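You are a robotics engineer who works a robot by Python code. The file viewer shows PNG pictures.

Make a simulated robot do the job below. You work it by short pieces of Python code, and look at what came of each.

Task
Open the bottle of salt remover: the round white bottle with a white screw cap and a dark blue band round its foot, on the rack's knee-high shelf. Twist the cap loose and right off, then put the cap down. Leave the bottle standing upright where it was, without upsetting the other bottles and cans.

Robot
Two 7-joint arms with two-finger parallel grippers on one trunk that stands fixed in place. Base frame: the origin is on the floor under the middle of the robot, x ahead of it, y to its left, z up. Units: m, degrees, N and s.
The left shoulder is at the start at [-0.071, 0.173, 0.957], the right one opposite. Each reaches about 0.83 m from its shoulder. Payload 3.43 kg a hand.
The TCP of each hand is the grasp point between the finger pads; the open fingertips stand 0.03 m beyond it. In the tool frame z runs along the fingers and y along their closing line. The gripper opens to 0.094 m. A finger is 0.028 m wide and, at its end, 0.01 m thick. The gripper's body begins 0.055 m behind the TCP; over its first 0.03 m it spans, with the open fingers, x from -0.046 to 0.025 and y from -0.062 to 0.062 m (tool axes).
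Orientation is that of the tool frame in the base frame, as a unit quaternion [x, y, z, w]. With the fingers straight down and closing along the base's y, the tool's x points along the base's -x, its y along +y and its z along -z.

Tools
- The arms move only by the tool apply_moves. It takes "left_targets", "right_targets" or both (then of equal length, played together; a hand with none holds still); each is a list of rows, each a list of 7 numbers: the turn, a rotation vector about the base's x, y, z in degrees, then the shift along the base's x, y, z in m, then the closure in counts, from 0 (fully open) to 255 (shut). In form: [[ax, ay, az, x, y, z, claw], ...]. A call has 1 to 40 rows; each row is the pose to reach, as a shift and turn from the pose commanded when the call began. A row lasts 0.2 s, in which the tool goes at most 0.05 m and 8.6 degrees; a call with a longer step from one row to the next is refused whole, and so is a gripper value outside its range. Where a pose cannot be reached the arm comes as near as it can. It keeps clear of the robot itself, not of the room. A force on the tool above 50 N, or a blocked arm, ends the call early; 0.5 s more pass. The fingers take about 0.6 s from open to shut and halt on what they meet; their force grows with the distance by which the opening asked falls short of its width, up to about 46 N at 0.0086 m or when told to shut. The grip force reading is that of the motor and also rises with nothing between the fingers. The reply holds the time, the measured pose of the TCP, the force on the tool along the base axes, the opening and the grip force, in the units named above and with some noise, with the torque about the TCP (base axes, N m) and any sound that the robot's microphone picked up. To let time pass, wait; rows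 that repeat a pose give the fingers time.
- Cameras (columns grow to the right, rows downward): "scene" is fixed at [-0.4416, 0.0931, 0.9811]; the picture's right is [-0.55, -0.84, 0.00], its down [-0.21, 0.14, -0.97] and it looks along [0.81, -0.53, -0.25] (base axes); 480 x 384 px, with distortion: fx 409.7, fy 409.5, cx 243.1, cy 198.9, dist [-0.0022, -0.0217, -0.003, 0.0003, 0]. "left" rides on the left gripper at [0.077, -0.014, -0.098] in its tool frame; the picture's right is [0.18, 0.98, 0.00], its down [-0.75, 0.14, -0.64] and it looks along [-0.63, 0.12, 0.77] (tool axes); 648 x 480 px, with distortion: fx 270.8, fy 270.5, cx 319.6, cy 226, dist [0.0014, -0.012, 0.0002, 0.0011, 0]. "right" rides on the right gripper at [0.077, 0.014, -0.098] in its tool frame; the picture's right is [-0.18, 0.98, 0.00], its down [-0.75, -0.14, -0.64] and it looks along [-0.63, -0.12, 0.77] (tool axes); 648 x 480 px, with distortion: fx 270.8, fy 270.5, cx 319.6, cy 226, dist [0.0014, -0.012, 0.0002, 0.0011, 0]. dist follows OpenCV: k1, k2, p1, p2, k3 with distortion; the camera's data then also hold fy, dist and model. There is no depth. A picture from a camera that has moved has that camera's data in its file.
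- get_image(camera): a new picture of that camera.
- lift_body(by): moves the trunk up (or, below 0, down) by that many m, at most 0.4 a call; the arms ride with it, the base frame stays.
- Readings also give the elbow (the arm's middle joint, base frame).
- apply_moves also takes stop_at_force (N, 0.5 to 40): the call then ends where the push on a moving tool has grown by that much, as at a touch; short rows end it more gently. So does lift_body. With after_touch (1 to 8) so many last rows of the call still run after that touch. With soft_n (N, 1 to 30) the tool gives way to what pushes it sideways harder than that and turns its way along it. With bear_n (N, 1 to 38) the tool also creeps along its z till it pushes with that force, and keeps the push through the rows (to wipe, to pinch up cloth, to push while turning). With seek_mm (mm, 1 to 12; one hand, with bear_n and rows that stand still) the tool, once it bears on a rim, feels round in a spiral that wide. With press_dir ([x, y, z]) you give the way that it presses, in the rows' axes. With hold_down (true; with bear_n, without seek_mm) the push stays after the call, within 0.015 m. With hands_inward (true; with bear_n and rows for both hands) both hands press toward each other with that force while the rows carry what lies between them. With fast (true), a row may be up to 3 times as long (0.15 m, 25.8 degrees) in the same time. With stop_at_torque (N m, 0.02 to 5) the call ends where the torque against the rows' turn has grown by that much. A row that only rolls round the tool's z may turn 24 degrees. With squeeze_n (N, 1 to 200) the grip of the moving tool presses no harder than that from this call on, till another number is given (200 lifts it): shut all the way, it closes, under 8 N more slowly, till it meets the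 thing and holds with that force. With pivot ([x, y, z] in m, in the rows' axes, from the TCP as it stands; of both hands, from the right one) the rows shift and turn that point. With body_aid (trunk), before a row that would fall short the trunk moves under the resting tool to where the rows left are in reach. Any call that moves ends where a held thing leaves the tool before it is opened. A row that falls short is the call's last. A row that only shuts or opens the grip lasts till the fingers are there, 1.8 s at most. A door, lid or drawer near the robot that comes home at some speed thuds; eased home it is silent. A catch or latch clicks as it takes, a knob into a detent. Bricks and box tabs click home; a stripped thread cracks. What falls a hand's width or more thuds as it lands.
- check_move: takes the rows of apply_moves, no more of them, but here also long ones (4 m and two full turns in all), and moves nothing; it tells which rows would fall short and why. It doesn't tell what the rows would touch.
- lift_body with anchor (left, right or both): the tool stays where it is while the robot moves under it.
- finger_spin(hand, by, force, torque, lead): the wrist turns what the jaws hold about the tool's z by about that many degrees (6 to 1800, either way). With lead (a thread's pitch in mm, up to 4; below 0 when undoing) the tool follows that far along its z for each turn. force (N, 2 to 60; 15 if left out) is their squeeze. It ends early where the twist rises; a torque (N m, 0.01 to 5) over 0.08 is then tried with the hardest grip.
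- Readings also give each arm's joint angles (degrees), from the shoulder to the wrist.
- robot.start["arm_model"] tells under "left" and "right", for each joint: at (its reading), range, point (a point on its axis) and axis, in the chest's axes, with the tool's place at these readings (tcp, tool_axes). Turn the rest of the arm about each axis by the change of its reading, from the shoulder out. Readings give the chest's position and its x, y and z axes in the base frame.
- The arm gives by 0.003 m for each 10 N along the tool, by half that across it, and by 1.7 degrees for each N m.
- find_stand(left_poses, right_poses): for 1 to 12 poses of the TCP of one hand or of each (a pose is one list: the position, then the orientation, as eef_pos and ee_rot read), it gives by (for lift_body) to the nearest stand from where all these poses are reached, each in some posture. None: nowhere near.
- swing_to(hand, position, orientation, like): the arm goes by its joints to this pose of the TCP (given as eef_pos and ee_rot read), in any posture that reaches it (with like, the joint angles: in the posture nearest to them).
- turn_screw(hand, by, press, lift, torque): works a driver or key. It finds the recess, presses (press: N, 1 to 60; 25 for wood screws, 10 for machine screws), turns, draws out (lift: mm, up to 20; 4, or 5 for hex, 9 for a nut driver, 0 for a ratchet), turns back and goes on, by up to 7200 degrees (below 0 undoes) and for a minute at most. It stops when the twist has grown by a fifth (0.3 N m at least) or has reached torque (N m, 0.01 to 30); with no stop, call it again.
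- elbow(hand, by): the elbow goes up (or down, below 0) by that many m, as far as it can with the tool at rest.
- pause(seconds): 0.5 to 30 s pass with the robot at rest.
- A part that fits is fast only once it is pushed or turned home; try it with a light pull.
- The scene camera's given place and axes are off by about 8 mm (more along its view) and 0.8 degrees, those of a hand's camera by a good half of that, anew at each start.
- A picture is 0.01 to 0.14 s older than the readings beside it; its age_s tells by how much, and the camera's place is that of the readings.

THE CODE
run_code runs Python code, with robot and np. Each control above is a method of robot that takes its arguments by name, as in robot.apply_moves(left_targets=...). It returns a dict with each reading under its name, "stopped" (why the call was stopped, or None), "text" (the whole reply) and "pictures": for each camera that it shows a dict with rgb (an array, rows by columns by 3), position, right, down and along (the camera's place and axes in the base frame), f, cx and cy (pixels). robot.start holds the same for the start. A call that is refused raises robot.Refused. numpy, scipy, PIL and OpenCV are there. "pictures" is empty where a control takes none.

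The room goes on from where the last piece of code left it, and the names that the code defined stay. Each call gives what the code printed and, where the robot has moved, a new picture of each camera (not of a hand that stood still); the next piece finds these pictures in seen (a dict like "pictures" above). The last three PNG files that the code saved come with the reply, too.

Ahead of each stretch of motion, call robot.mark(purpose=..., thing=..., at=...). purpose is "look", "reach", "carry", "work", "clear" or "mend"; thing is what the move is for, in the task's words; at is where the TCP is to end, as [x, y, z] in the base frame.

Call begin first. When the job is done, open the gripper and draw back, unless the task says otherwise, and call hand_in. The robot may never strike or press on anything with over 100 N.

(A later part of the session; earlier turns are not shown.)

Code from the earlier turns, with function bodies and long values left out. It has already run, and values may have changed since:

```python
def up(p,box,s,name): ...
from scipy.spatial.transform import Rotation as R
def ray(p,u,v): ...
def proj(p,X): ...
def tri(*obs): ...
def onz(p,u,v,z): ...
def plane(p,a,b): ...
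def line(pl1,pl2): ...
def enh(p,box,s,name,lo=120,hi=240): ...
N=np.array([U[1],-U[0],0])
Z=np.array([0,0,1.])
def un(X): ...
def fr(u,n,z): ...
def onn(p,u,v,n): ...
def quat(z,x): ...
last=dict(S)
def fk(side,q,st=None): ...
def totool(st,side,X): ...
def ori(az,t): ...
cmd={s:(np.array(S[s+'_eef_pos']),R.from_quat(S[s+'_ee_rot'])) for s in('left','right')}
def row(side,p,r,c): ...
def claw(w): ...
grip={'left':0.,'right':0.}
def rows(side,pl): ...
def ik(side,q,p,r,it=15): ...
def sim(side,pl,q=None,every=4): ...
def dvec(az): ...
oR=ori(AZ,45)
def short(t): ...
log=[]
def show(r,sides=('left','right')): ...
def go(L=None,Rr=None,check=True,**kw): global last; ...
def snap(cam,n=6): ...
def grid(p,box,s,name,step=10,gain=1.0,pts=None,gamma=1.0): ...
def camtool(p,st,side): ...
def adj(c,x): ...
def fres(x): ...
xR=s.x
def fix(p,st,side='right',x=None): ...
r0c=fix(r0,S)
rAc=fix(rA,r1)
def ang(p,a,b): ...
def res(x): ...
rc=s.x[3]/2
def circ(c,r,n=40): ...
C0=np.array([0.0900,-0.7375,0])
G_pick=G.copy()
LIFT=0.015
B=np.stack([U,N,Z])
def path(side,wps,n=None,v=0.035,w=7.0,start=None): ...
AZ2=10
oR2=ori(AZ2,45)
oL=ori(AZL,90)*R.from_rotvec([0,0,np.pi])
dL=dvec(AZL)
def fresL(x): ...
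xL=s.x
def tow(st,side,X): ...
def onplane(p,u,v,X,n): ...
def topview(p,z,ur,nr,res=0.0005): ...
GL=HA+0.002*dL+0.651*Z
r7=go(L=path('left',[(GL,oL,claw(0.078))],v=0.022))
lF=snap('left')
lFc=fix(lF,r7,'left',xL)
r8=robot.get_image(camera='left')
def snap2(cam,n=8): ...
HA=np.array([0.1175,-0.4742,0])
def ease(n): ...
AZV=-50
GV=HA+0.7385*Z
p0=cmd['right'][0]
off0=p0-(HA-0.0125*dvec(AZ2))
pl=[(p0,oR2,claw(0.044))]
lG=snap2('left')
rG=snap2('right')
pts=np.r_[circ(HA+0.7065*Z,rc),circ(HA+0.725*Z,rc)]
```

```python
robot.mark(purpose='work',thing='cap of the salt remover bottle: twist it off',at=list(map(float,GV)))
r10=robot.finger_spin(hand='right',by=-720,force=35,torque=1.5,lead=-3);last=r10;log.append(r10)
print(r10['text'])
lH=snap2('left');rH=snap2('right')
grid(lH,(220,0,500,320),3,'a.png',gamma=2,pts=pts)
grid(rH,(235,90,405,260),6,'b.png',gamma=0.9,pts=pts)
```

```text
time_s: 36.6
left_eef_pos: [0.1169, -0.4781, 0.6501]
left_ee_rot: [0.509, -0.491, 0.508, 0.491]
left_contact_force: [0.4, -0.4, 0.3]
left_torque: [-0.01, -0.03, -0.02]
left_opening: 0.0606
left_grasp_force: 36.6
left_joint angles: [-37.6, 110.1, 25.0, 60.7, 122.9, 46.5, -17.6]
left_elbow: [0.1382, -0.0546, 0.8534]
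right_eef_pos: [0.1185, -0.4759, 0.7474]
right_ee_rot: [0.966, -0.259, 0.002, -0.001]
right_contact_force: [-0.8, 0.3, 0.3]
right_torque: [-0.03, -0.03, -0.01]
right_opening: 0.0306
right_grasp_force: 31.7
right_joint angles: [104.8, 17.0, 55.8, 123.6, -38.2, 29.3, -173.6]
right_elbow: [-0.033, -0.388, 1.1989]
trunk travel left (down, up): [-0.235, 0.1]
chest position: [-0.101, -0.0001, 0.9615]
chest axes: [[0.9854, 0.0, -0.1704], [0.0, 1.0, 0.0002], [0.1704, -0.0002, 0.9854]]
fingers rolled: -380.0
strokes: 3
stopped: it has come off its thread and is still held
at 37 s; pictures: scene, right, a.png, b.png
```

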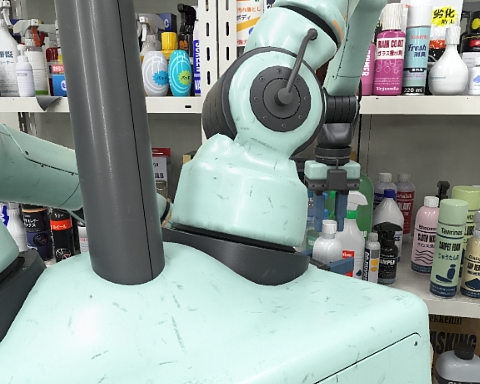

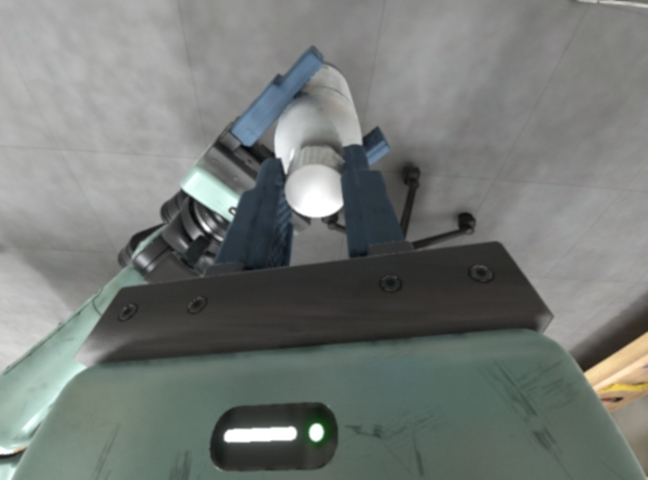

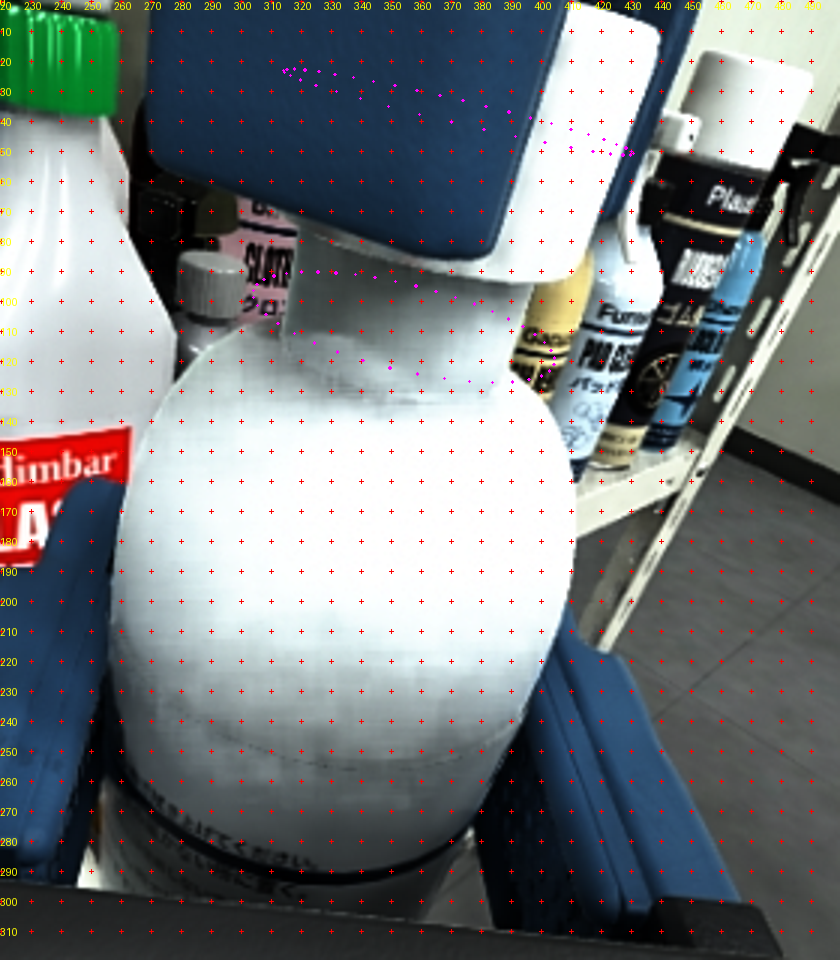

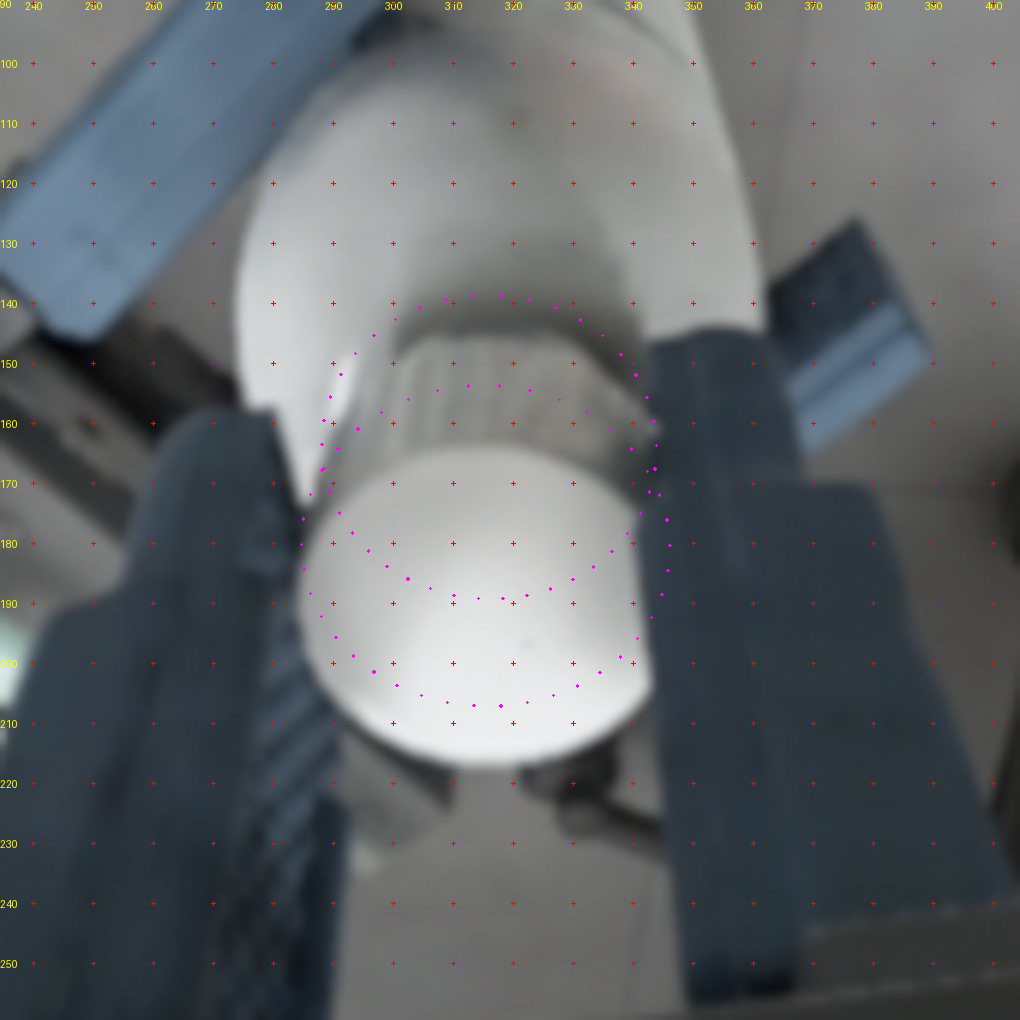

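```python
cmd['right']=(np.array(r10['right_eef_pos']),R.from_quat(r10['right_ee_rot']));grip['right']=255.
sH=snap2('scene')
grid(sH,(345,180,480,320),7,'a.png')
q=dict(r0c);q['rgb']=((r0c['rgb']/255.)**1.6*255).astype(np.uint8)
topview(q,0.52,(-0.65,-0.15),(0.48,0.76)).save('b.png')
print('small',tri((r0c,274.4,262),(rAc,440,60),(lFc,290,87)),un(tri((r0c,274.4,262),(rAc,440,60),(lFc,290,87))[0]),'salt',un(C0+oR.apply([0,0.001,0])))
def tcp_for(axis,zc,az,t):
    o=ori(az,t);return np.array([axis[0],axis[1],zc])-o.apply([0.014,0,0.03]),o
for t in(45,55):
  for az in(10,20,30):
    spot=fr(-0.40,0.58,0)
    wp=[(cmd['right'][0],ori(90,10),0),(*tcp_for(HA,0.712,az,t),0),(*tcp_for(HA,0.74,az,t),0),(*tcp_for(fr(-0.36,0.44,0),0.72,-10,t),0),(*tcp_for(fr(-0.41,0.51,0),0.56,-35,t),0),(*tcp_for(spot,0.522,-35,t),0),(*tcp_for(fr(-0.41,0.51,0),0.56,-35,t),0),(*tcp_for(fr(-0.33,0.42,0),0.72,0,45),0),(*tcp_for(HA,0.706,10,45),0),(G_pick+LIFT*Z-0.085*N,oR,255),(G_pick,oR,0)]
    print(t,az,robot.check_move(right_targets=rows('right',wp))['text'])
```

```text
small (array([ 0.1507, -0.6518,  0.6647]), [0.0009, 0.0016, 0.0023]) [-0.3476  0.5716  0.6647] salt [-0.45    0.5906 -0.    ]
45 10 right hand would fall short: row 5, 6, 7, 8, 10, 11 (row 5: joint 7 at its end (1 is at the shoulder); short by 0.093 m and 174.0 degrees; another posture of the arm reaches the last pose; with body_aid the robot looks for a place from which the rows are in reach)
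45 20 right hand would fall short: row 5, 6, 7, 8, 10, 11 (row 5: joint 7 at its end (1 is at the shoulder); short by 0.093 m and 174.0 degrees; another posture of the arm reaches the last pose; with body_aid the robot looks for a place from which the rows are in reach)
45 30 right hand would fall short: row 5, 6, 7, 8, 10, 11 (row 5: joint 7 at its end (1 is at the shoulder); short by 0.093 m and 174.0 degrees; another posture of the arm reaches the last pose; with body_aid the robot looks for a place from which the rows are in reach)
55 10 right hand would fall short: row 5, 6, 7, 8, 10, 11 (row 5: joint 7 at its end (1 is at the shoulder); short by 0.092 m and 174.0 degrees; another posture of the arm reaches the last pose; with body_aid the robot looks for a place from which the rows are in reach)
55 20 right hand would fall short: row 5, 6, 7, 8, 10, 11 (row 5: joint 7 at its end (1 is at the shoulder); short by 0.092 m and 174.0 degrees; another posture of the arm reaches the last pose; with body_aid the robot looks for a place from which the rows are in reach)
55 30 right hand would fall short: row 5, 6, 7, 8, 10, 11 (row 5: joint 7 at its end (1 is at the shoulder); short by 0.092 m and 174.0 degrees; another posture of the arm reaches the last pose; with body_aid the robot looks for a place from which the rows are in reach)
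at 37 s; pictures: scene, a.png, b.png
```

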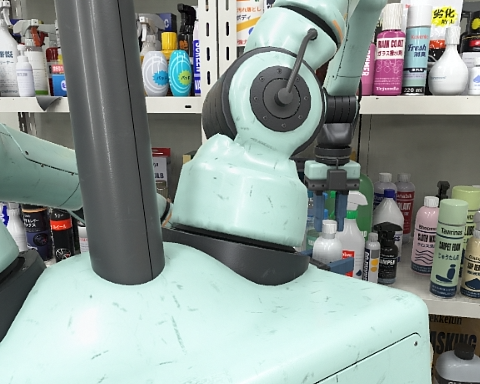

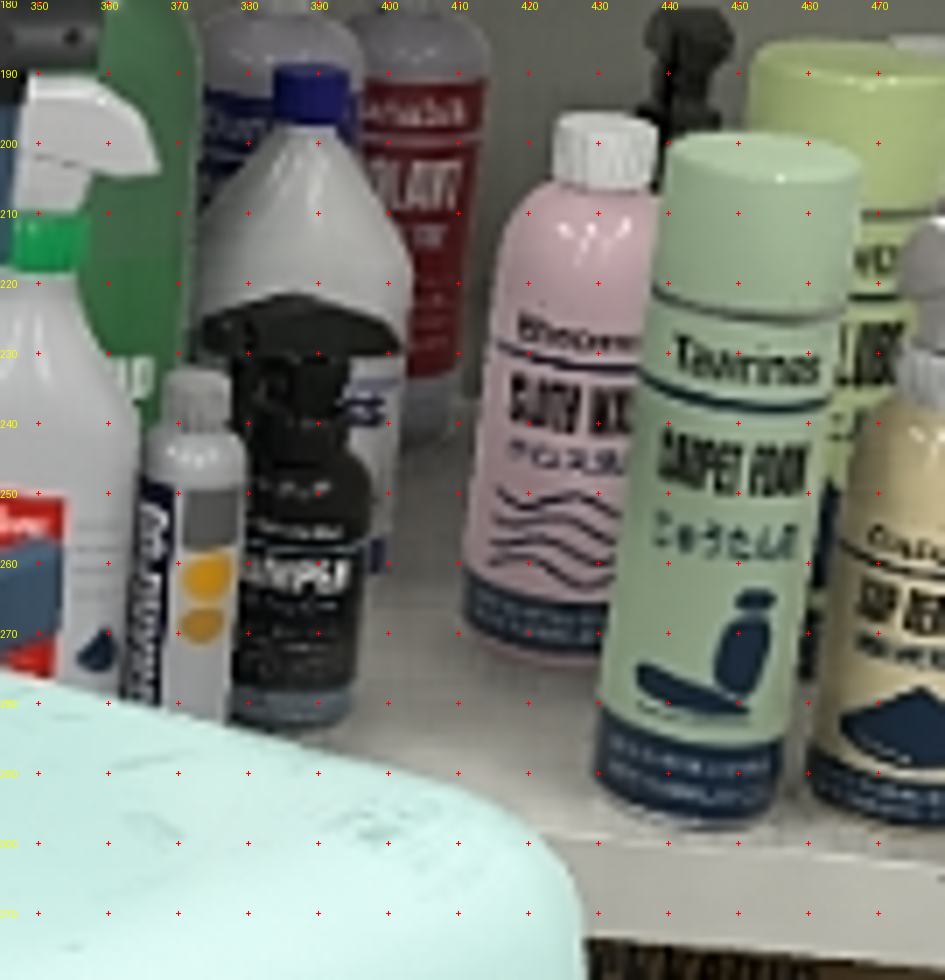

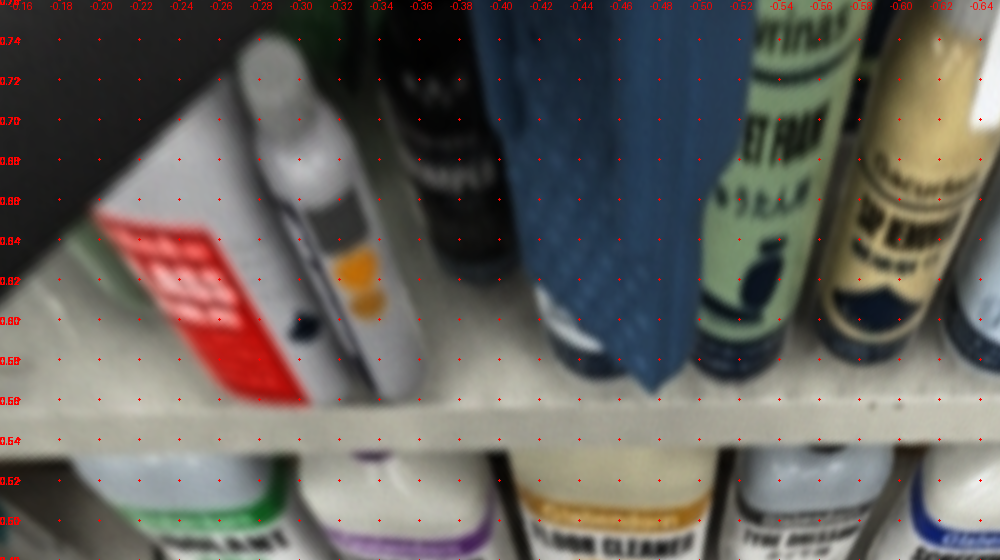

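```python
FL=R.from_rotvec([0,0,np.pi])
def tcp_top(axis,zc,az,t):
    o=ori(az,t)*FL;return np.array([axis[0],axis[1],zc])-o.apply([-0.014,0,0.03]),o
for t in(45,55,65):
  for azp in(-45,-30,-20,-10):
    az=15
    wp=[(cmd['right'][0],ori(90,10),0),(*tcp_for(HA,0.712,az,t),0),(*tcp_for(HA,0.74,az,t),0),(*tcp_for(fr(-0.36,0.44,0),0.72,0,t),0),(*tcp_for(fr(-0.42,0.51,0),0.56,azp,t),0),(*tcp_for(spot,0.522,azp,t),0)]
    print('under',t,azp,short(robot.check_move(right_targets=rows('right',wp))['text']))
print()
for t in(50,60):
  for az,azp in((10,-35),(0,-35),(-10,-35)):
    wp=[(cmd['right'][0],ori(60,0),0),(cmd['right'][0],ori(-25,0),0),(cmd['right'][0],ori(-110,0),0),(*tcp_top(HA,0.712,az,t),0),(*tcp_top(HA,0.74,az,t),0),(*tcp_top(fr(-0.36,0.44,0),0.72,-10,t),0),(*tcp_top(fr(-0.41,0.51,0),0.56,azp,t),0),(*tcp_top(spot,0.522,azp,t),0),(*tcp_top(fr(-0.41,0.51,0),0.56,azp,t),0),(*tcp_top(fr(-0.33,0.42,0),0.72,0,45),0),(*tcp_top(HA,0.706,10,45),0),(G_pick+LIFT*Z-0.085*N,oR*FL,255),(G_pick,oR*FL,0)]
    try: print('top',t,az,azp,robot.check_move(right_targets=rows('right',wp))['text'])
    except Exception as e: print(e)
sim('right',path('right',wp,n=110),every=6)
```

```text
under 45 -45  row 5, 6 (row 5: joint 7 at its end ; short by 0.095 m and 167.0 degrees
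under 45 -30 every row is in reach
under 45 -20 every row is in reach
under 45 -10 every row is in reach
under 55 -45  row 5, 6 (row 5: joint 7 at its end ; short by 0.095 m and 168.0 degrees
under 55 -30 every row is in reach
under 55 -20 every row is in reach
under 55 -10 every row is in reach
under 65 -45  row 5, 6 (row 5: joint 7 at its end ; short by 0.095 m and 170.0 degrees
under 65 -30  row 5 (row 5: joint 1, 7 at its end ; short by 0.023 m and 4.0 degrees
under 65 -20 every row is in reach
under 65 -10 every row is in reach

top 50 10 -35 right hand would fall short: row 3, 4, 5, 6, 7, 8, 9, 10, 11, 12, 13 (row 3: joint 7 at its end (1 is at the shoulder); short by 0.002 m and 69.0 degrees; another posture of the arm reaches the last pose; with body_aid the robot looks for a place from which the rows are in reach)
top 50 0 -35 right hand would fall short: row 3, 4, 5, 6, 7, 8, 9, 10, 11, 12 (row 3: joint 7 at its end (1 is at the shoulder); short by 0.002 m and 69.0 degrees; another posture of the arm reaches the last pose; with body_aid the robot looks for a place from which the rows are in reach)
top 50 -10 -35 right hand would fall short: row 3, 4, 5, 6, 7, 8, 9, 10, 11, 12 (row 3: joint 7 at its end (1 is at the shoulder); short by 0.002 m and 69.0 degrees; another posture of the arm reaches the last pose; with body_aid the robot looks for a place from which the rows are in reach)
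top 60 10 -35 right hand would fall short: row 3, 4, 5, 6, 7, 8, 9, 10, 11, 12 (row 3: joint 7 at its end (1 is at the shoulder); short by 0.002 m and 69.0 degrees; another posture of the arm reaches the last pose; with body_aid the robot looks for a place from which the rows are in reach)
top 60 0 -35 right hand would fall short: row 3, 4, 5, 6, 7, 8, 9, 10, 11, 12 (row 3: joint 7 at its end (1 is at the shoulder); short by 0.002 m and 69.0 degrees; another posture of the arm reaches the last pose; with body_aid the robot looks for a place from which the rows are in reach)
top 60 -10 -35 right hand would fall short: row 3, 4, 5, 6, 7, 8, 9, 10, 11, 12 (row 3: joint 7 at its end (1 is at the shoulder); short by 0.002 m and 69.0 degrees; another posture of the arm reaches the last pose; with body_aid the robot looks for a place from which the rows are in reach)
5 [ 100.   15.   49.  123.  -33.   28. -151.] wrist [ 0.1178 -0.4758  0.9524] elbow [-0.0202 -0.3805  1.2008]
11 [  93.   13.   42.  123.  -28.   27. -122.] wrist [ 0.1181 -0.4757  0.9524] elbow [-0.0103 -0.3745  1.2035]
17 [ 87.  12.  35. 123. -24.  26. -93.] wrist [ 0.1185 -0.4759  0.9524] elbow [-0.0024 -0.3698  1.2053]
23 [ 81.  12.  28. 123. -20.  26. -63.] wrist [ 0.1184 -0.4759  0.9524] elbow [ 0.004  -0.3657  1.2065]
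29 [ 75.  11.  21. 123. -17.  25. -34.] wrist [ 0.1184 -0.4759  0.9524] elbow [ 0.0096 -0.3622  1.2075]
35 [ 69.  11.  15. 123. -14.  25.  -4.] wrist [ 0.1184 -0.4759  0.9524] elbow [ 0.0147 -0.359   1.2082]
41 [ 63.  10.   8. 123. -11.  25.  27.] wrist [ 0.1184 -0.4758  0.9524] elbow [ 0.0194 -0.356   1.2087]
47 [ 58.  10.   2. 123.  -8.  24.  57.] wrist [ 0.1184 -0.4758  0.9524] elbow [ 0.024  -0.3532  1.209 ]
53 [ 84.  12.  17. 126.  45.  27.  22.] wrist [ 0.0469 -0.4971  0.9379] elbow [-0.0074 -0.372   1.2048]
59 [100.  19.  22. 132.  81.  41.  -1.] wrist [-0.0296 -0.4849  0.8961] elbow [-0.0437 -0.4029  1.1841]
65 [108.  31.  24. 138. 102.  59.  -8.] wrist [-0.0755 -0.4413  0.8429] elbow [-0.0866 -0.4388  1.1424]
71 [114.  35.  19. 117.  86.  62.  12.] wrist [-0.1441 -0.5324  0.8429] elbow [-0.1175 -0.4448  1.1282]
77 [105.  62.  23. 100. 117.  52.  -3.] wrist [-0.0968 -0.5397  0.6882] elbow [-0.1306 -0.4914  0.982 ]
83 [105.  61.  23. 101. 115.  52.  -2.] wrist [-0.1015 -0.539   0.6951] elbow [-0.132  -0.4905  0.9892]
89 [109.  26.  18. 121.  78.  52.  18.] wrist [-0.1126 -0.5297  0.8848] elbow [-0.0832 -0.423   1.1633]
95 [104.  22.  23. 131.  88.  44.  10.] wrist [-0.0458 -0.4871  0.8824] elbow [-0.0566 -0.4145  1.173 ]
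101 [108.  25.  20. 123. 108.  41.  19.] wrist [-0.0892 -0.5244  0.8847] elbow [-0.0763 -0.4212  1.1658]
107 [ 98.  30.  21. 108. 135.  25.  19.] wrist [-0.0212 -0.5859  0.8768] elbow [-0.053  -0.4419  1.1377]
109 [ 95.  33.  22. 101. 135.  20.  20.] wrist [ 0.0013 -0.609   0.8705] elbow [-0.0475 -0.4519  1.1211]
at 37 s; pictures: scene
```

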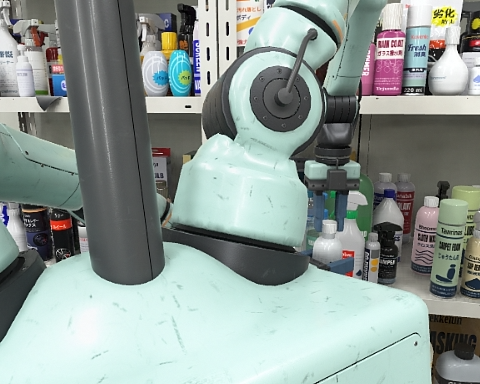

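```python
def boxpts(x,y,z,h=0.003):
    g=np.meshgrid(*[np.linspace(a,b,max(2,int((b-a)/h)+1)) for a,b in(x,y,z)]);return np.stack(g,-1).reshape(-1,3)
def handpts(o):
    P=[boxpts((-0.046,0.025),(-0.062,0.062),(-0.085,-0.055),0.005),boxpts((-0.05,0.035),(-0.07,0.07),(-0.125,-0.085),0.007),boxpts((0.06,0.10),(-0.005,0.035),(-0.125,-0.085),0.007)]
    for sg in(1,-1):
        P+=[boxpts((-0.014,0.014),(o/2,o/2+0.0105),(0.005,0.03))*[1,sg,1],boxpts((-0.014,0.014),(o/2,o/2+0.018),(-0.055,0.005))*[1,sg,1]]
    return np.concatenate(P)
OB=dict(small=(-0.3476,0.5716,0.016,0.665),glass=(-0.295,0.59,0.035,0.75),black=(-0.388,0.642,0.024,0.68),green=(-0.5227,0.598,0.031,0.742),sap=(-0.586,0.603,0.028,0.75))
ZS=0.52
def clear(p,r,o):
    P=(r.apply(handpts(o))+p)@B.T;out={}
    for k,(u,n,rr,zt) in OB.items():
        dr=np.hypot(P[:,0]-u,P[:,1]-n)-rr;dz=np.maximum(P[:,2]-zt,0)
        out[k]=round(1000*float(np.min(np.where(dz>0,np.hypot(np.maximum(dr,0),dz),dr))),1)
    return out
for t in(55,60,65,70):
    for azp in(-40,-30,-20):
        p,o=tcp_for(fr(-0.400,0.581,0)+0.002*dvec(azp),0.522,azp,t)
        print(t,azp,clear(p,o,0.038))
def rows(side,pl):
    out=[];prev=np.zeros(3)
    for x in pl:
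        w=row(side,*x);v=np.array(w[:3]);a=np.linalg.norm(v)
        if a>1e-6:
            alt=v/a*(a-360)
            if np.linalg.norm(alt-prev)<np.linalg.norm(v-prev): v=alt
        prev=v;out.append([*map(float,v),*w[3:]])
    return out
for t in(55,60,65,70):
  for azp in(-40,-30,-25,-20):
    az=20
    wp=[(cmd['right'][0],ori(90,10),0),(*tcp_for(HA,0.712,az,t),0),(*tcp_for(HA,0.74,az,t),0),(*tcp_for(fr(-0.38,0.47,0),0.70,0,t),0),(*tcp_for(fr(-0.415,0.535,0),0.56,azp,t),0),(*tcp_for(spot,0.522,azp,t),0)]
    print('under',t,azp,short(robot.check_move(right_targets=rows('right',wp))['text']))
```

```text
55 -40 {'small': 0.1, 'glass': 32.0, 'black': 21.7, 'green': 41.5, 'sap': 102.5}
55 -30 {'small': 1.7, 'glass': 36.7, 'black': 22.1, 'green': 31.9, 'sap': 90.0}
55 -20 {'small': 5.8, 'glass': 35.8, 'black': 18.3, 'green': 20.1, 'sap': 79.2}
60 -40 {'small': 0.1, 'glass': 36.1, 'black': 23.7, 'green': 46.3, 'sap': 105.1}
60 -30 {'small': 3.3, 'glass': 37.3, 'black': 24.1, 'green': 34.6, 'sap': 92.7}
60 -20 {'small': 5.8, 'glass': 36.9, 'black': 20.3, 'green': 24.4, 'sap': 79.3}
65 -40 {'small': 0.7, 'glass': 37.3, 'black': 25.8, 'green': 51.4, 'sap': 108.1}
65 -30 {'small': 5.2, 'glass': 38.0, 'black': 26.2, 'green': 38.1, 'sap': 95.9}
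65 -20 {'small': 5.8, 'glass': 38.0, 'black': 22.5, 'green': 26.2, 'sap': 80.1}
70 -40 {'small': 1.8, 'glass': 38.6, 'black': 28.0, 'green': 56.6, 'sap': 111.3}
70 -30 {'small': 7.4, 'glass': 38.7, 'black': 28.3, 'green': 42.0, 'sap': 98.2}
70 -20 {'small': 6.0, 'glass': 39.3, 'black': 24.7, 'green': 28.3, 'sap': 81.7}
under 55 -40 every row is in reach
under 55 -30 every row is in reach
under 55 -25 every row is in reach
under 55 -20 every row is in reach
under 60 -40  row 5, 6 (row 5: joint 1, 7 at its end ; short by 0.059 m and 18.0 degrees
under 60 -30 every row is in reach
under 60 -25 every row is in reach
under 60 -20 every row is in reach
under 65 -40  row 5, 6 (row 5: joint 1, 7 at its end ; short by 0.066 m and 20.0 degrees
under 65 -30 every row is in reach
under 65 -25 every row is in reach
under 65 -20 every row is in reach
under 70 -40  row 5, 6 (row 5: joint 1, 7 at its end ; short by 0.068 m and 21.0 degrees
under 70 -30 every row is in reach
under 70 -25 every row is in reach
under 70 -20 every row is in reach
at 37 s; pictures: scene
```

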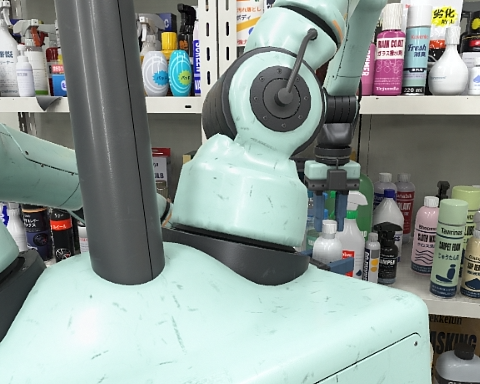

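```python
TC=57;AZC=15
pc,oc=tcp_for(HA+0.002*dvec(AZC),0.712,AZC,TC)
robot.mark(purpose='reach',thing='loose cap: regrip at a slant that fits the shelf',at=list(map(float,pc)))
oV=ori(150,0);pV=np.array([0.1178,-0.4748,0.7432])
r11=go(Rr=[((cmd['right'][0]+pV)/2,oV,255),(pV,oV,255),(pV,oV,claw(0.047))])
lH=snap2('left');rH=snap2('right')
pts=np.r_[circ(HA+0.7105*Z,rc),circ(HA+0.729*Z,rc)]
grid(lH,(250,0,470,150),5,'a.png',gamma=2,pts=pts)
grid(rH,(235,90,405,260),6,'b.png',gamma=0.9,pts=pts)
```

```text
t 37.4 stopped None
left [0.1169, -0.4781, 0.6501] [0.51, -0.491, 0.507, 0.492] F [0.3, -0.3, 0.4] T [0.02, 0.02, 0.01] open 0.0606 grip 37.1 q [-37.6, 110.1, 25.0, 60.7, 122.9, 46.5, -17.5]
right [0.1178, -0.4741, 0.741] [0.966, -0.26, 0.002, -0.001] F [0.1, 0.6, -0.6] T [0.0, -0.01, -0.03] open 0.0474 grip 0.1 q [103.8, 17.4, 54.8, 124.0, -39.4, 28.6, -172.5]
right joints allow a turn about the tool's z of : [360.0, -20.0]
at 37 s; pictures: scene, right, a.png, b.png
```

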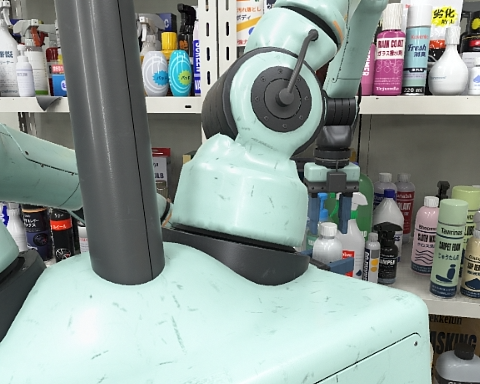

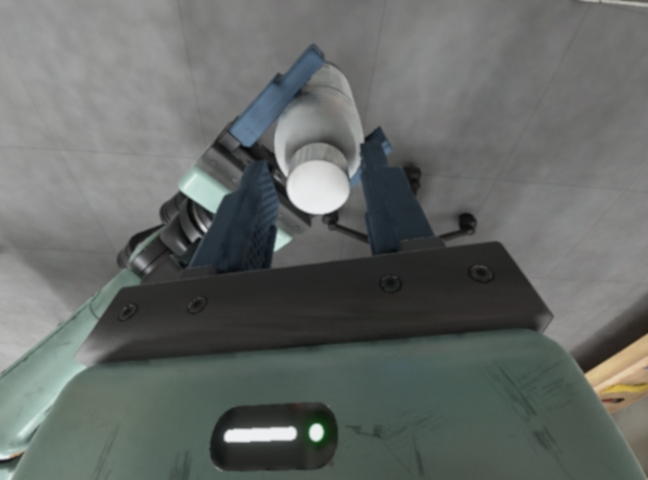

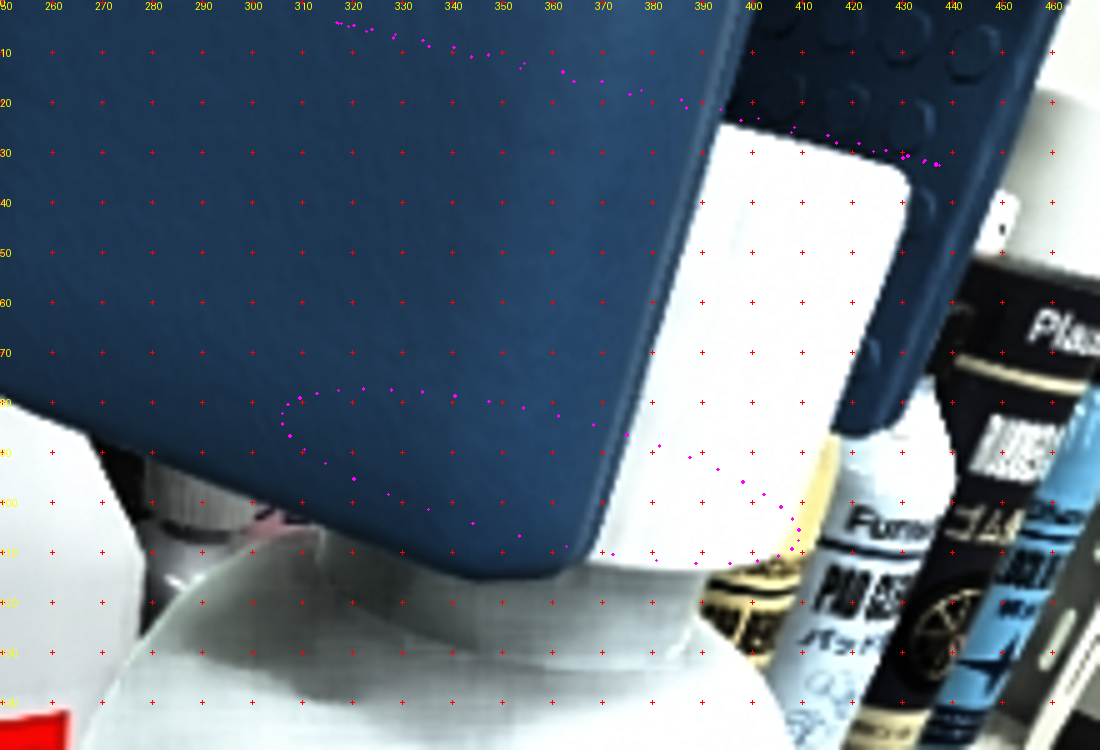

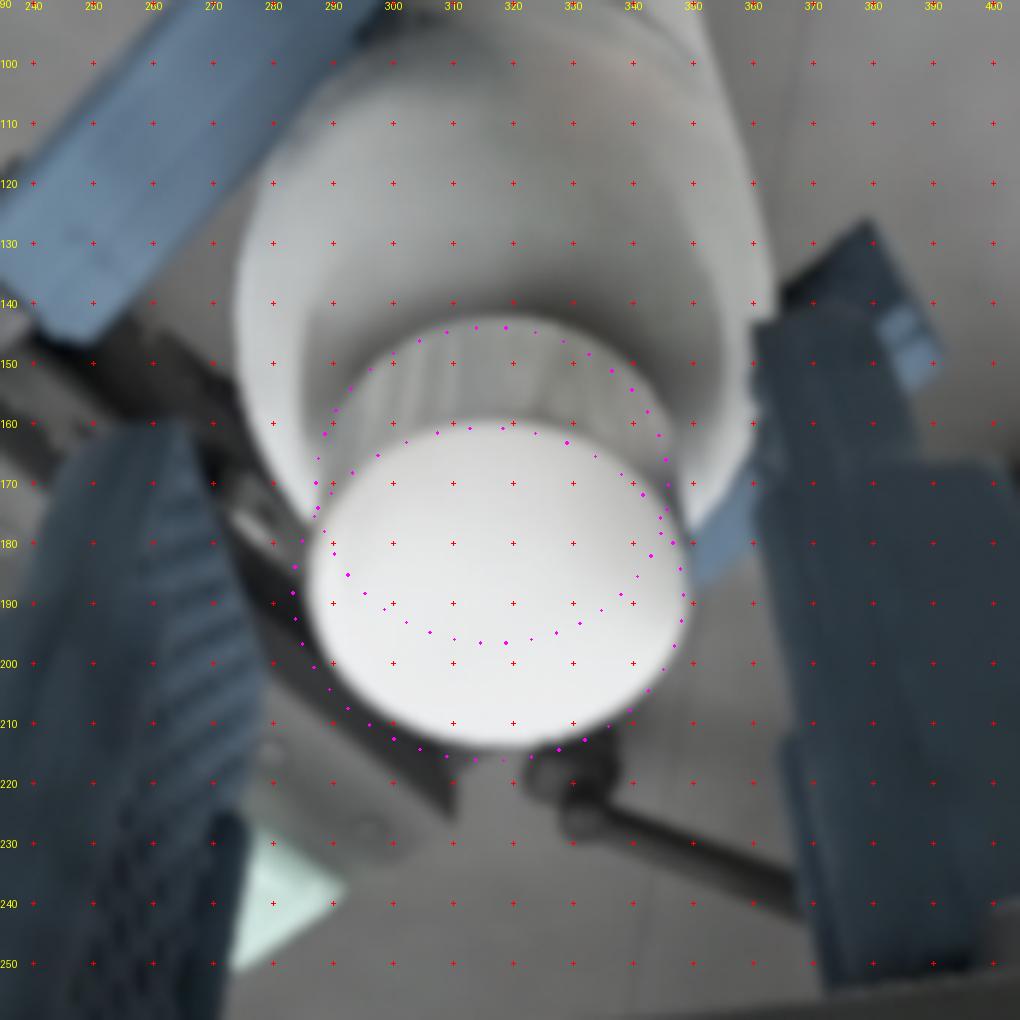

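```python
HA=np.array([0.1178,-0.4746,0])
pc,oc=tcp_for(HA+0.002*dvec(AZC),0.713,AZC,TC)
back=(HA-pc)@dvec(AZC)
pl=[(pV,ori(a,0),claw(0.047)) for a in(144,132,116,102)]
st=np.r_[[1]*12,0.67,0.33];ss=np.cumsum(st)/st.sum()
for s in ss:
    az=102+(AZC-102)*s;t=TC*s
    zt=0.713+0.03*np.cos(np.radians(t))+0.014*np.sin(np.radians(t))
    pl.append((HA-back*s*dvec(az)+min(zt,0.744)*Z,ori(az,t),claw(0.047)))
r12=go(Rr=pl)
lH=snap2('left');rH=snap2('right')
pts=np.r_[circ(HA+0.710*Z,rc),circ(HA+0.7285*Z,rc)]
grid(lH,(250,0,470,150),5,'a.png',gamma=2,pts=pts)
grid(rH,(235,70,405,240),6,'b.png',gamma=0.9,pts=pts)
print(pc,tow(r12,'right',[0.014,0,0.03]))
```

```text
t 41.6 stopped None
left [0.1169, -0.4781, 0.6501] [0.509, -0.491, 0.508, 0.492] F [0.0, 0.2, 0.5] T [-0.01, -0.01, 0.02] open 0.0606 grip 37.1 q [-37.6, 110.2, 25.0, 60.6, 122.9, 46.5, -17.5]
right [0.1026, -0.4772, 0.741] [-0.117, 0.871, 0.062, 0.473] F [-0.4, 0.3, 0.5] T [-0.01, 0.0, 0.0] open 0.0474 grip 0.0 q [129.4, 42.5, 54.4, 121.7, 50.9, 40.2, -156.0]
right joints allow a turn about the tool's z of : [340.0, -10.0]
[ 0.1028 -0.4786  0.7411] [ 0.1195 -0.4727  0.7129]
at 42 s; pictures: scene, right, a.png, b.png
```

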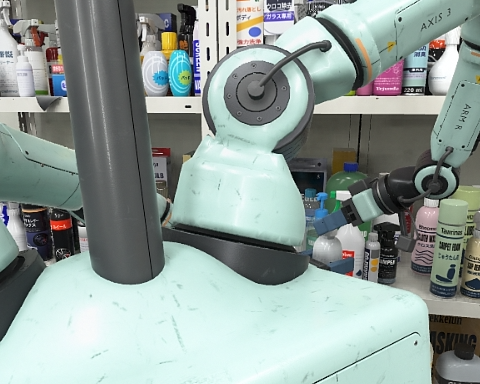

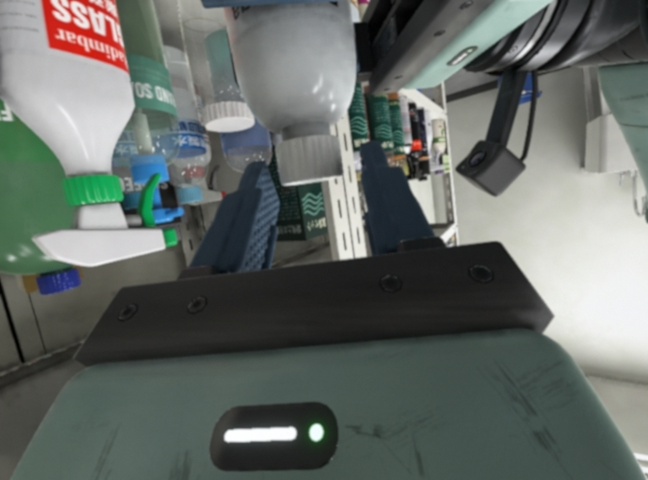

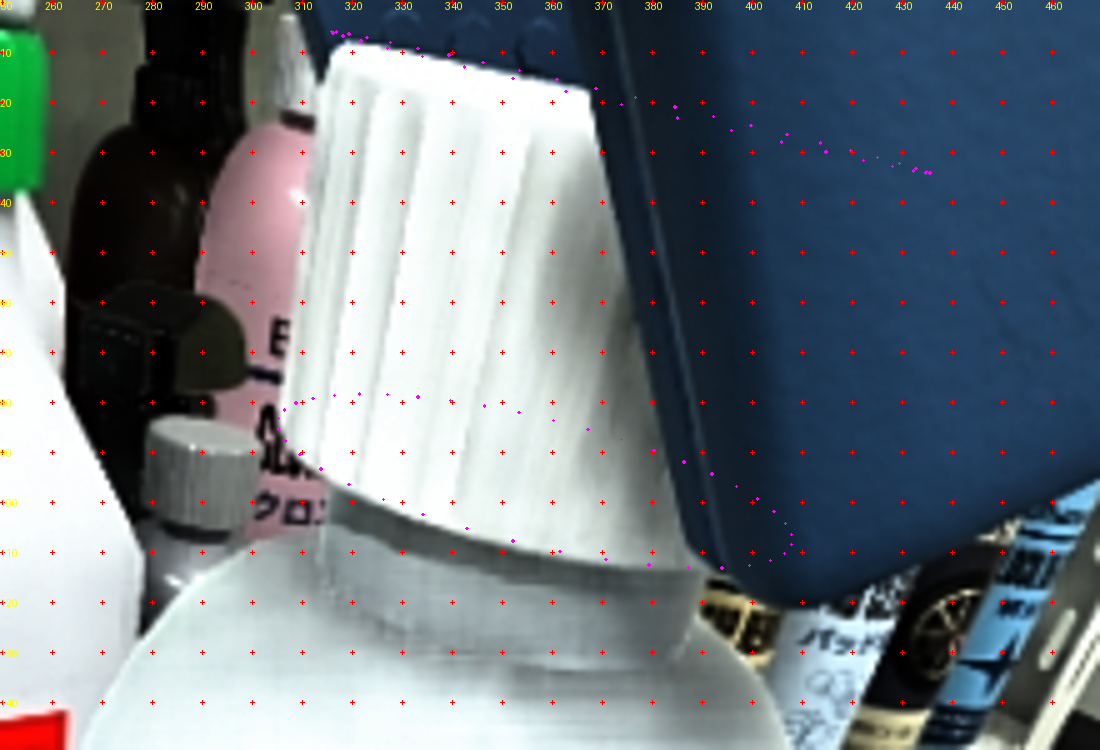

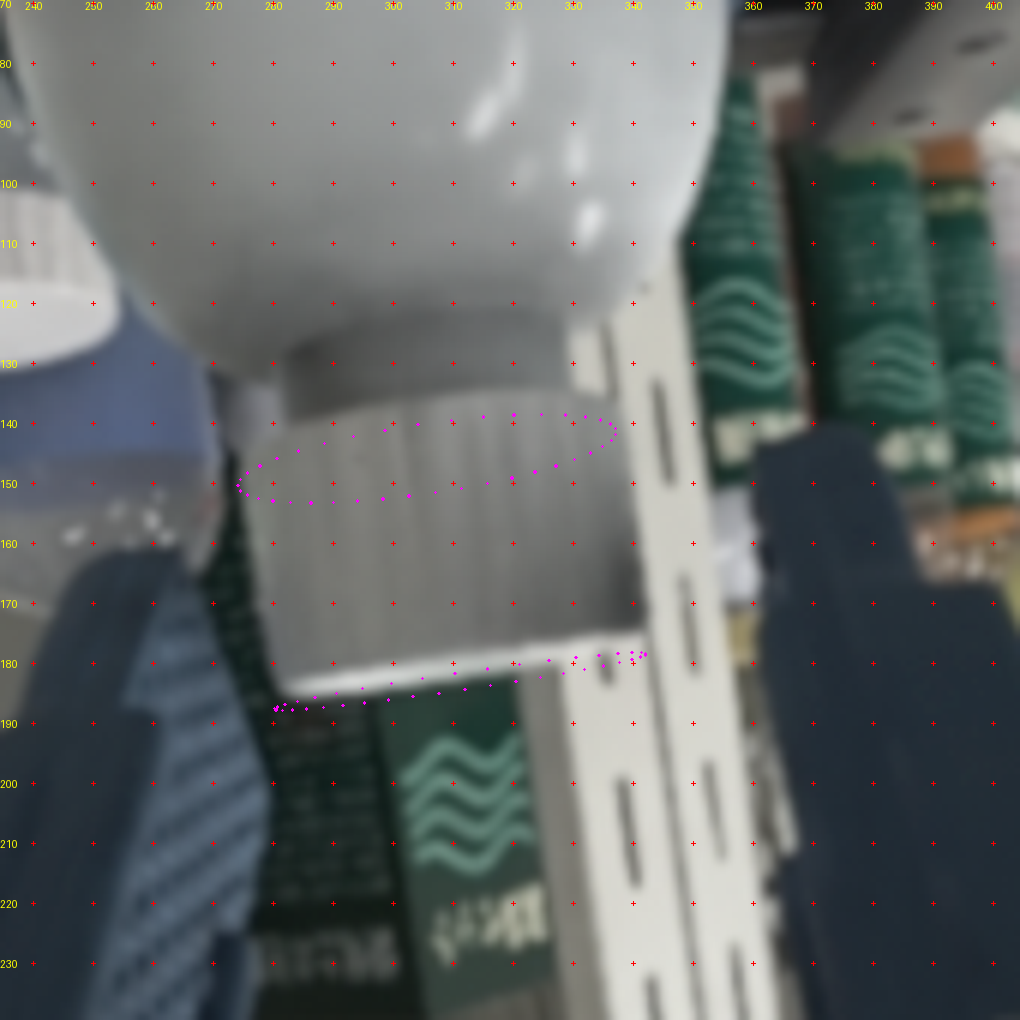

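```python
print(r12['right_elbow'],un(r12['right_elbow']))
yT=R.from_quat(r12['right_ee_rot']).apply([0,1,0])
for uv in[(388,114),(367,15)]:
    X=onplane(lH,*uv,tow(r12,'right',[0,0.0474/2+0.001,0]),yT);print(X,totool(r12,'right',X),(X-HA)@dvec(AZC))
for uv in[(314,12),(310,0)]:
    X=onplane(lH,*uv,tow(r12,'right',[0,-0.0474/2-0.001,0]),yT);print(X,totool(r12,'right',X),(X-HA)@dvec(AZC))
print(totool(r12,'right',HA+0.71*Z))
t=TC
for azp in(-20,-25):
    wp=[(*tcp_for(HA,0.74,15,t),0),(*tcp_for(fr(-0.38,0.47,0),0.70,0,t),0),(*tcp_for(fr(-0.415,0.535,0),0.56,azp,t),0),(*tcp_for(spot,0.522,azp,t),0)]
    print(robot.check_move(right_targets=rows('right',path('right',wp)))['text'])
sim('right',path('right',wp),every=2)
```

```text
[-0.1714, -0.4366, 1.1166] [-0.4277  0.1926  1.1166]
[ 0.1133 -0.4488  0.7129] [0.0138 0.0247 0.0302] 0.0023873770230025313
[ 0.1235 -0.446   0.7292] [-0.0056  0.0247  0.0301] 0.012872393837713785
[ 0.1348 -0.4941  0.7266] [-0.0024 -0.0247  0.0302] 0.011363540469288332
[ 0.1365 -0.4936  0.7293] [-0.0056 -0.0247  0.0302] 0.013128133180854198
[ 0.0176 -0.0014  0.0298]
every row is in reach
every row is in reach
1 [ 133.   37.   57.  123.   52.   43. -154.] wrist [-0.0661 -0.5228  0.8797] elbow [-0.1627 -0.4215  1.1448]
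3 [ 133.   41.   53.  115.   51.   46. -151.] wrist [-0.1007 -0.5541  0.868 ] elbow [-0.1786 -0.4271  1.1281]
5 [ 129.   48.   48.  102.   50.   48. -145.] wrist [-0.1323 -0.5995  0.8437] elbow [-0.1905 -0.4429  1.0925]
7 [ 127.   56.   49.   99.   56.   39. -148.] wrist [-0.1287 -0.5994  0.7987] elbow [-0.2048 -0.4541  1.0496]
9 [ 124.   69.   52.   93.   64.   28. -156.] wrist [-0.112  -0.5949  0.7312] elbow [-0.2182 -0.4618  0.9779]
11 [ 118.   79.   54.   83.   69.   22. -161.] wrist [-0.0785 -0.6032  0.6806] elbow [-0.2027 -0.4673  0.9171]
13 [ 112.   81.   53.   77.   69.   22. -159.] wrist [-0.0525 -0.6144  0.6618] elbow [-0.176  -0.4744  0.8962]
at 42 s; pictures: scene
```

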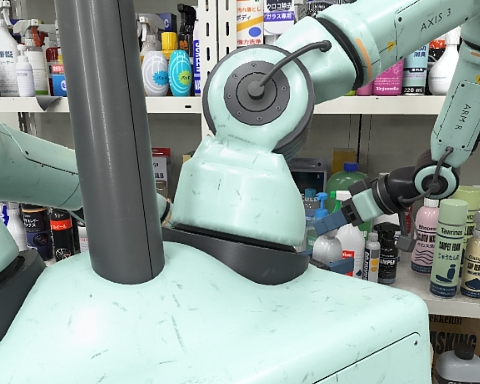

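```python
pc2=pc+oc.apply([0,-0.0006,0])-0.0005*Z
r13=go(Rr=[(pc2,oc,255)],squeeze_n=18)
capInTool=totool(r13,'right',HA+0.7095*Z);print(capInTool)
spot=fr(-0.400,0.581,0)
robot.mark(purpose='carry',thing='cap, to the shelf',at=list(map(float,tcp_for(spot,0.523,-20,TC)[0])))
r14=go(Rr=[(pc2+h*Z,oc,255) for h in(0.004,0.009,0.014,0.019,0.024)],stop_at_force=5)
lH=snap2('left');rH=snap2('right')
pts=np.r_[circ(HA+0.7045*Z,0.0125),circ(HA+0.7235*Z,0.0125)]
grid(lH,(250,0,470,150),5,'a.png',gamma=2,pts=pts)
grid(rH,(235,40,405,210),6,'b.png',gamma=0.9,pts=pts)
```

```text
t 42.8 stopped None
left [0.1168, -0.478, 0.65] [0.509, -0.491, 0.508, 0.491] F [0.9, -0.4, 0.4] T [-0.04, -0.02, 0.02] open 0.0606 grip 36.8 q [-37.6, 110.2, 25.0, 60.6, 122.8, 46.6, -17.5]
right [0.1022, -0.4787, 0.7413] [-0.117, 0.871, 0.062, 0.473] F [0.9, -0.2, 1.0] T [0.0, -0.02, 0.0] open 0.0313 grip 15.5 q [129.3, 42.5, 54.3, 121.6, 50.8, 40.2, -155.9]
right joints allow a turn about the tool's z of : [340.0, -10.0]
[ 0.0179 -0.0001  0.0309]
t 43.9 stopped stopped in row 3 (right hand): the force on the tool changed by as much as was asked; the commanded pose now lies on the row's line, as far along as the tool got
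left [0.1181, -0.4795, 0.6514] [0.508, -0.49, 0.508, 0.493] F [0.5, -0.5, -3.3] T [-0.02, 0.02, -0.01] open 0.0606 grip 37.3 q [-37.6, 110.1, 25.1, 60.6, 122.7, 46.6, -17.4]
right [0.1026, -0.4783, 0.7431] [-0.117, 0.871, 0.061, 0.473] F [-0.4, -0.4, -0.4] T [0.02, 0.03, 0.03] open 0.0312 grip 15.6 q [129.0, 41.5, 53.8, 121.9, 51.9, 40.7, -156.7]
right joints allow a turn about the tool's z of : [340.0, -10.0]
stopped in row 3 (right hand) : the force on the tool changed by as much as was asked; the commanded pose now lies on the row's line, as far along as the tool got
at 44 s; pictures: scene, right, left, a.png, b.png
```

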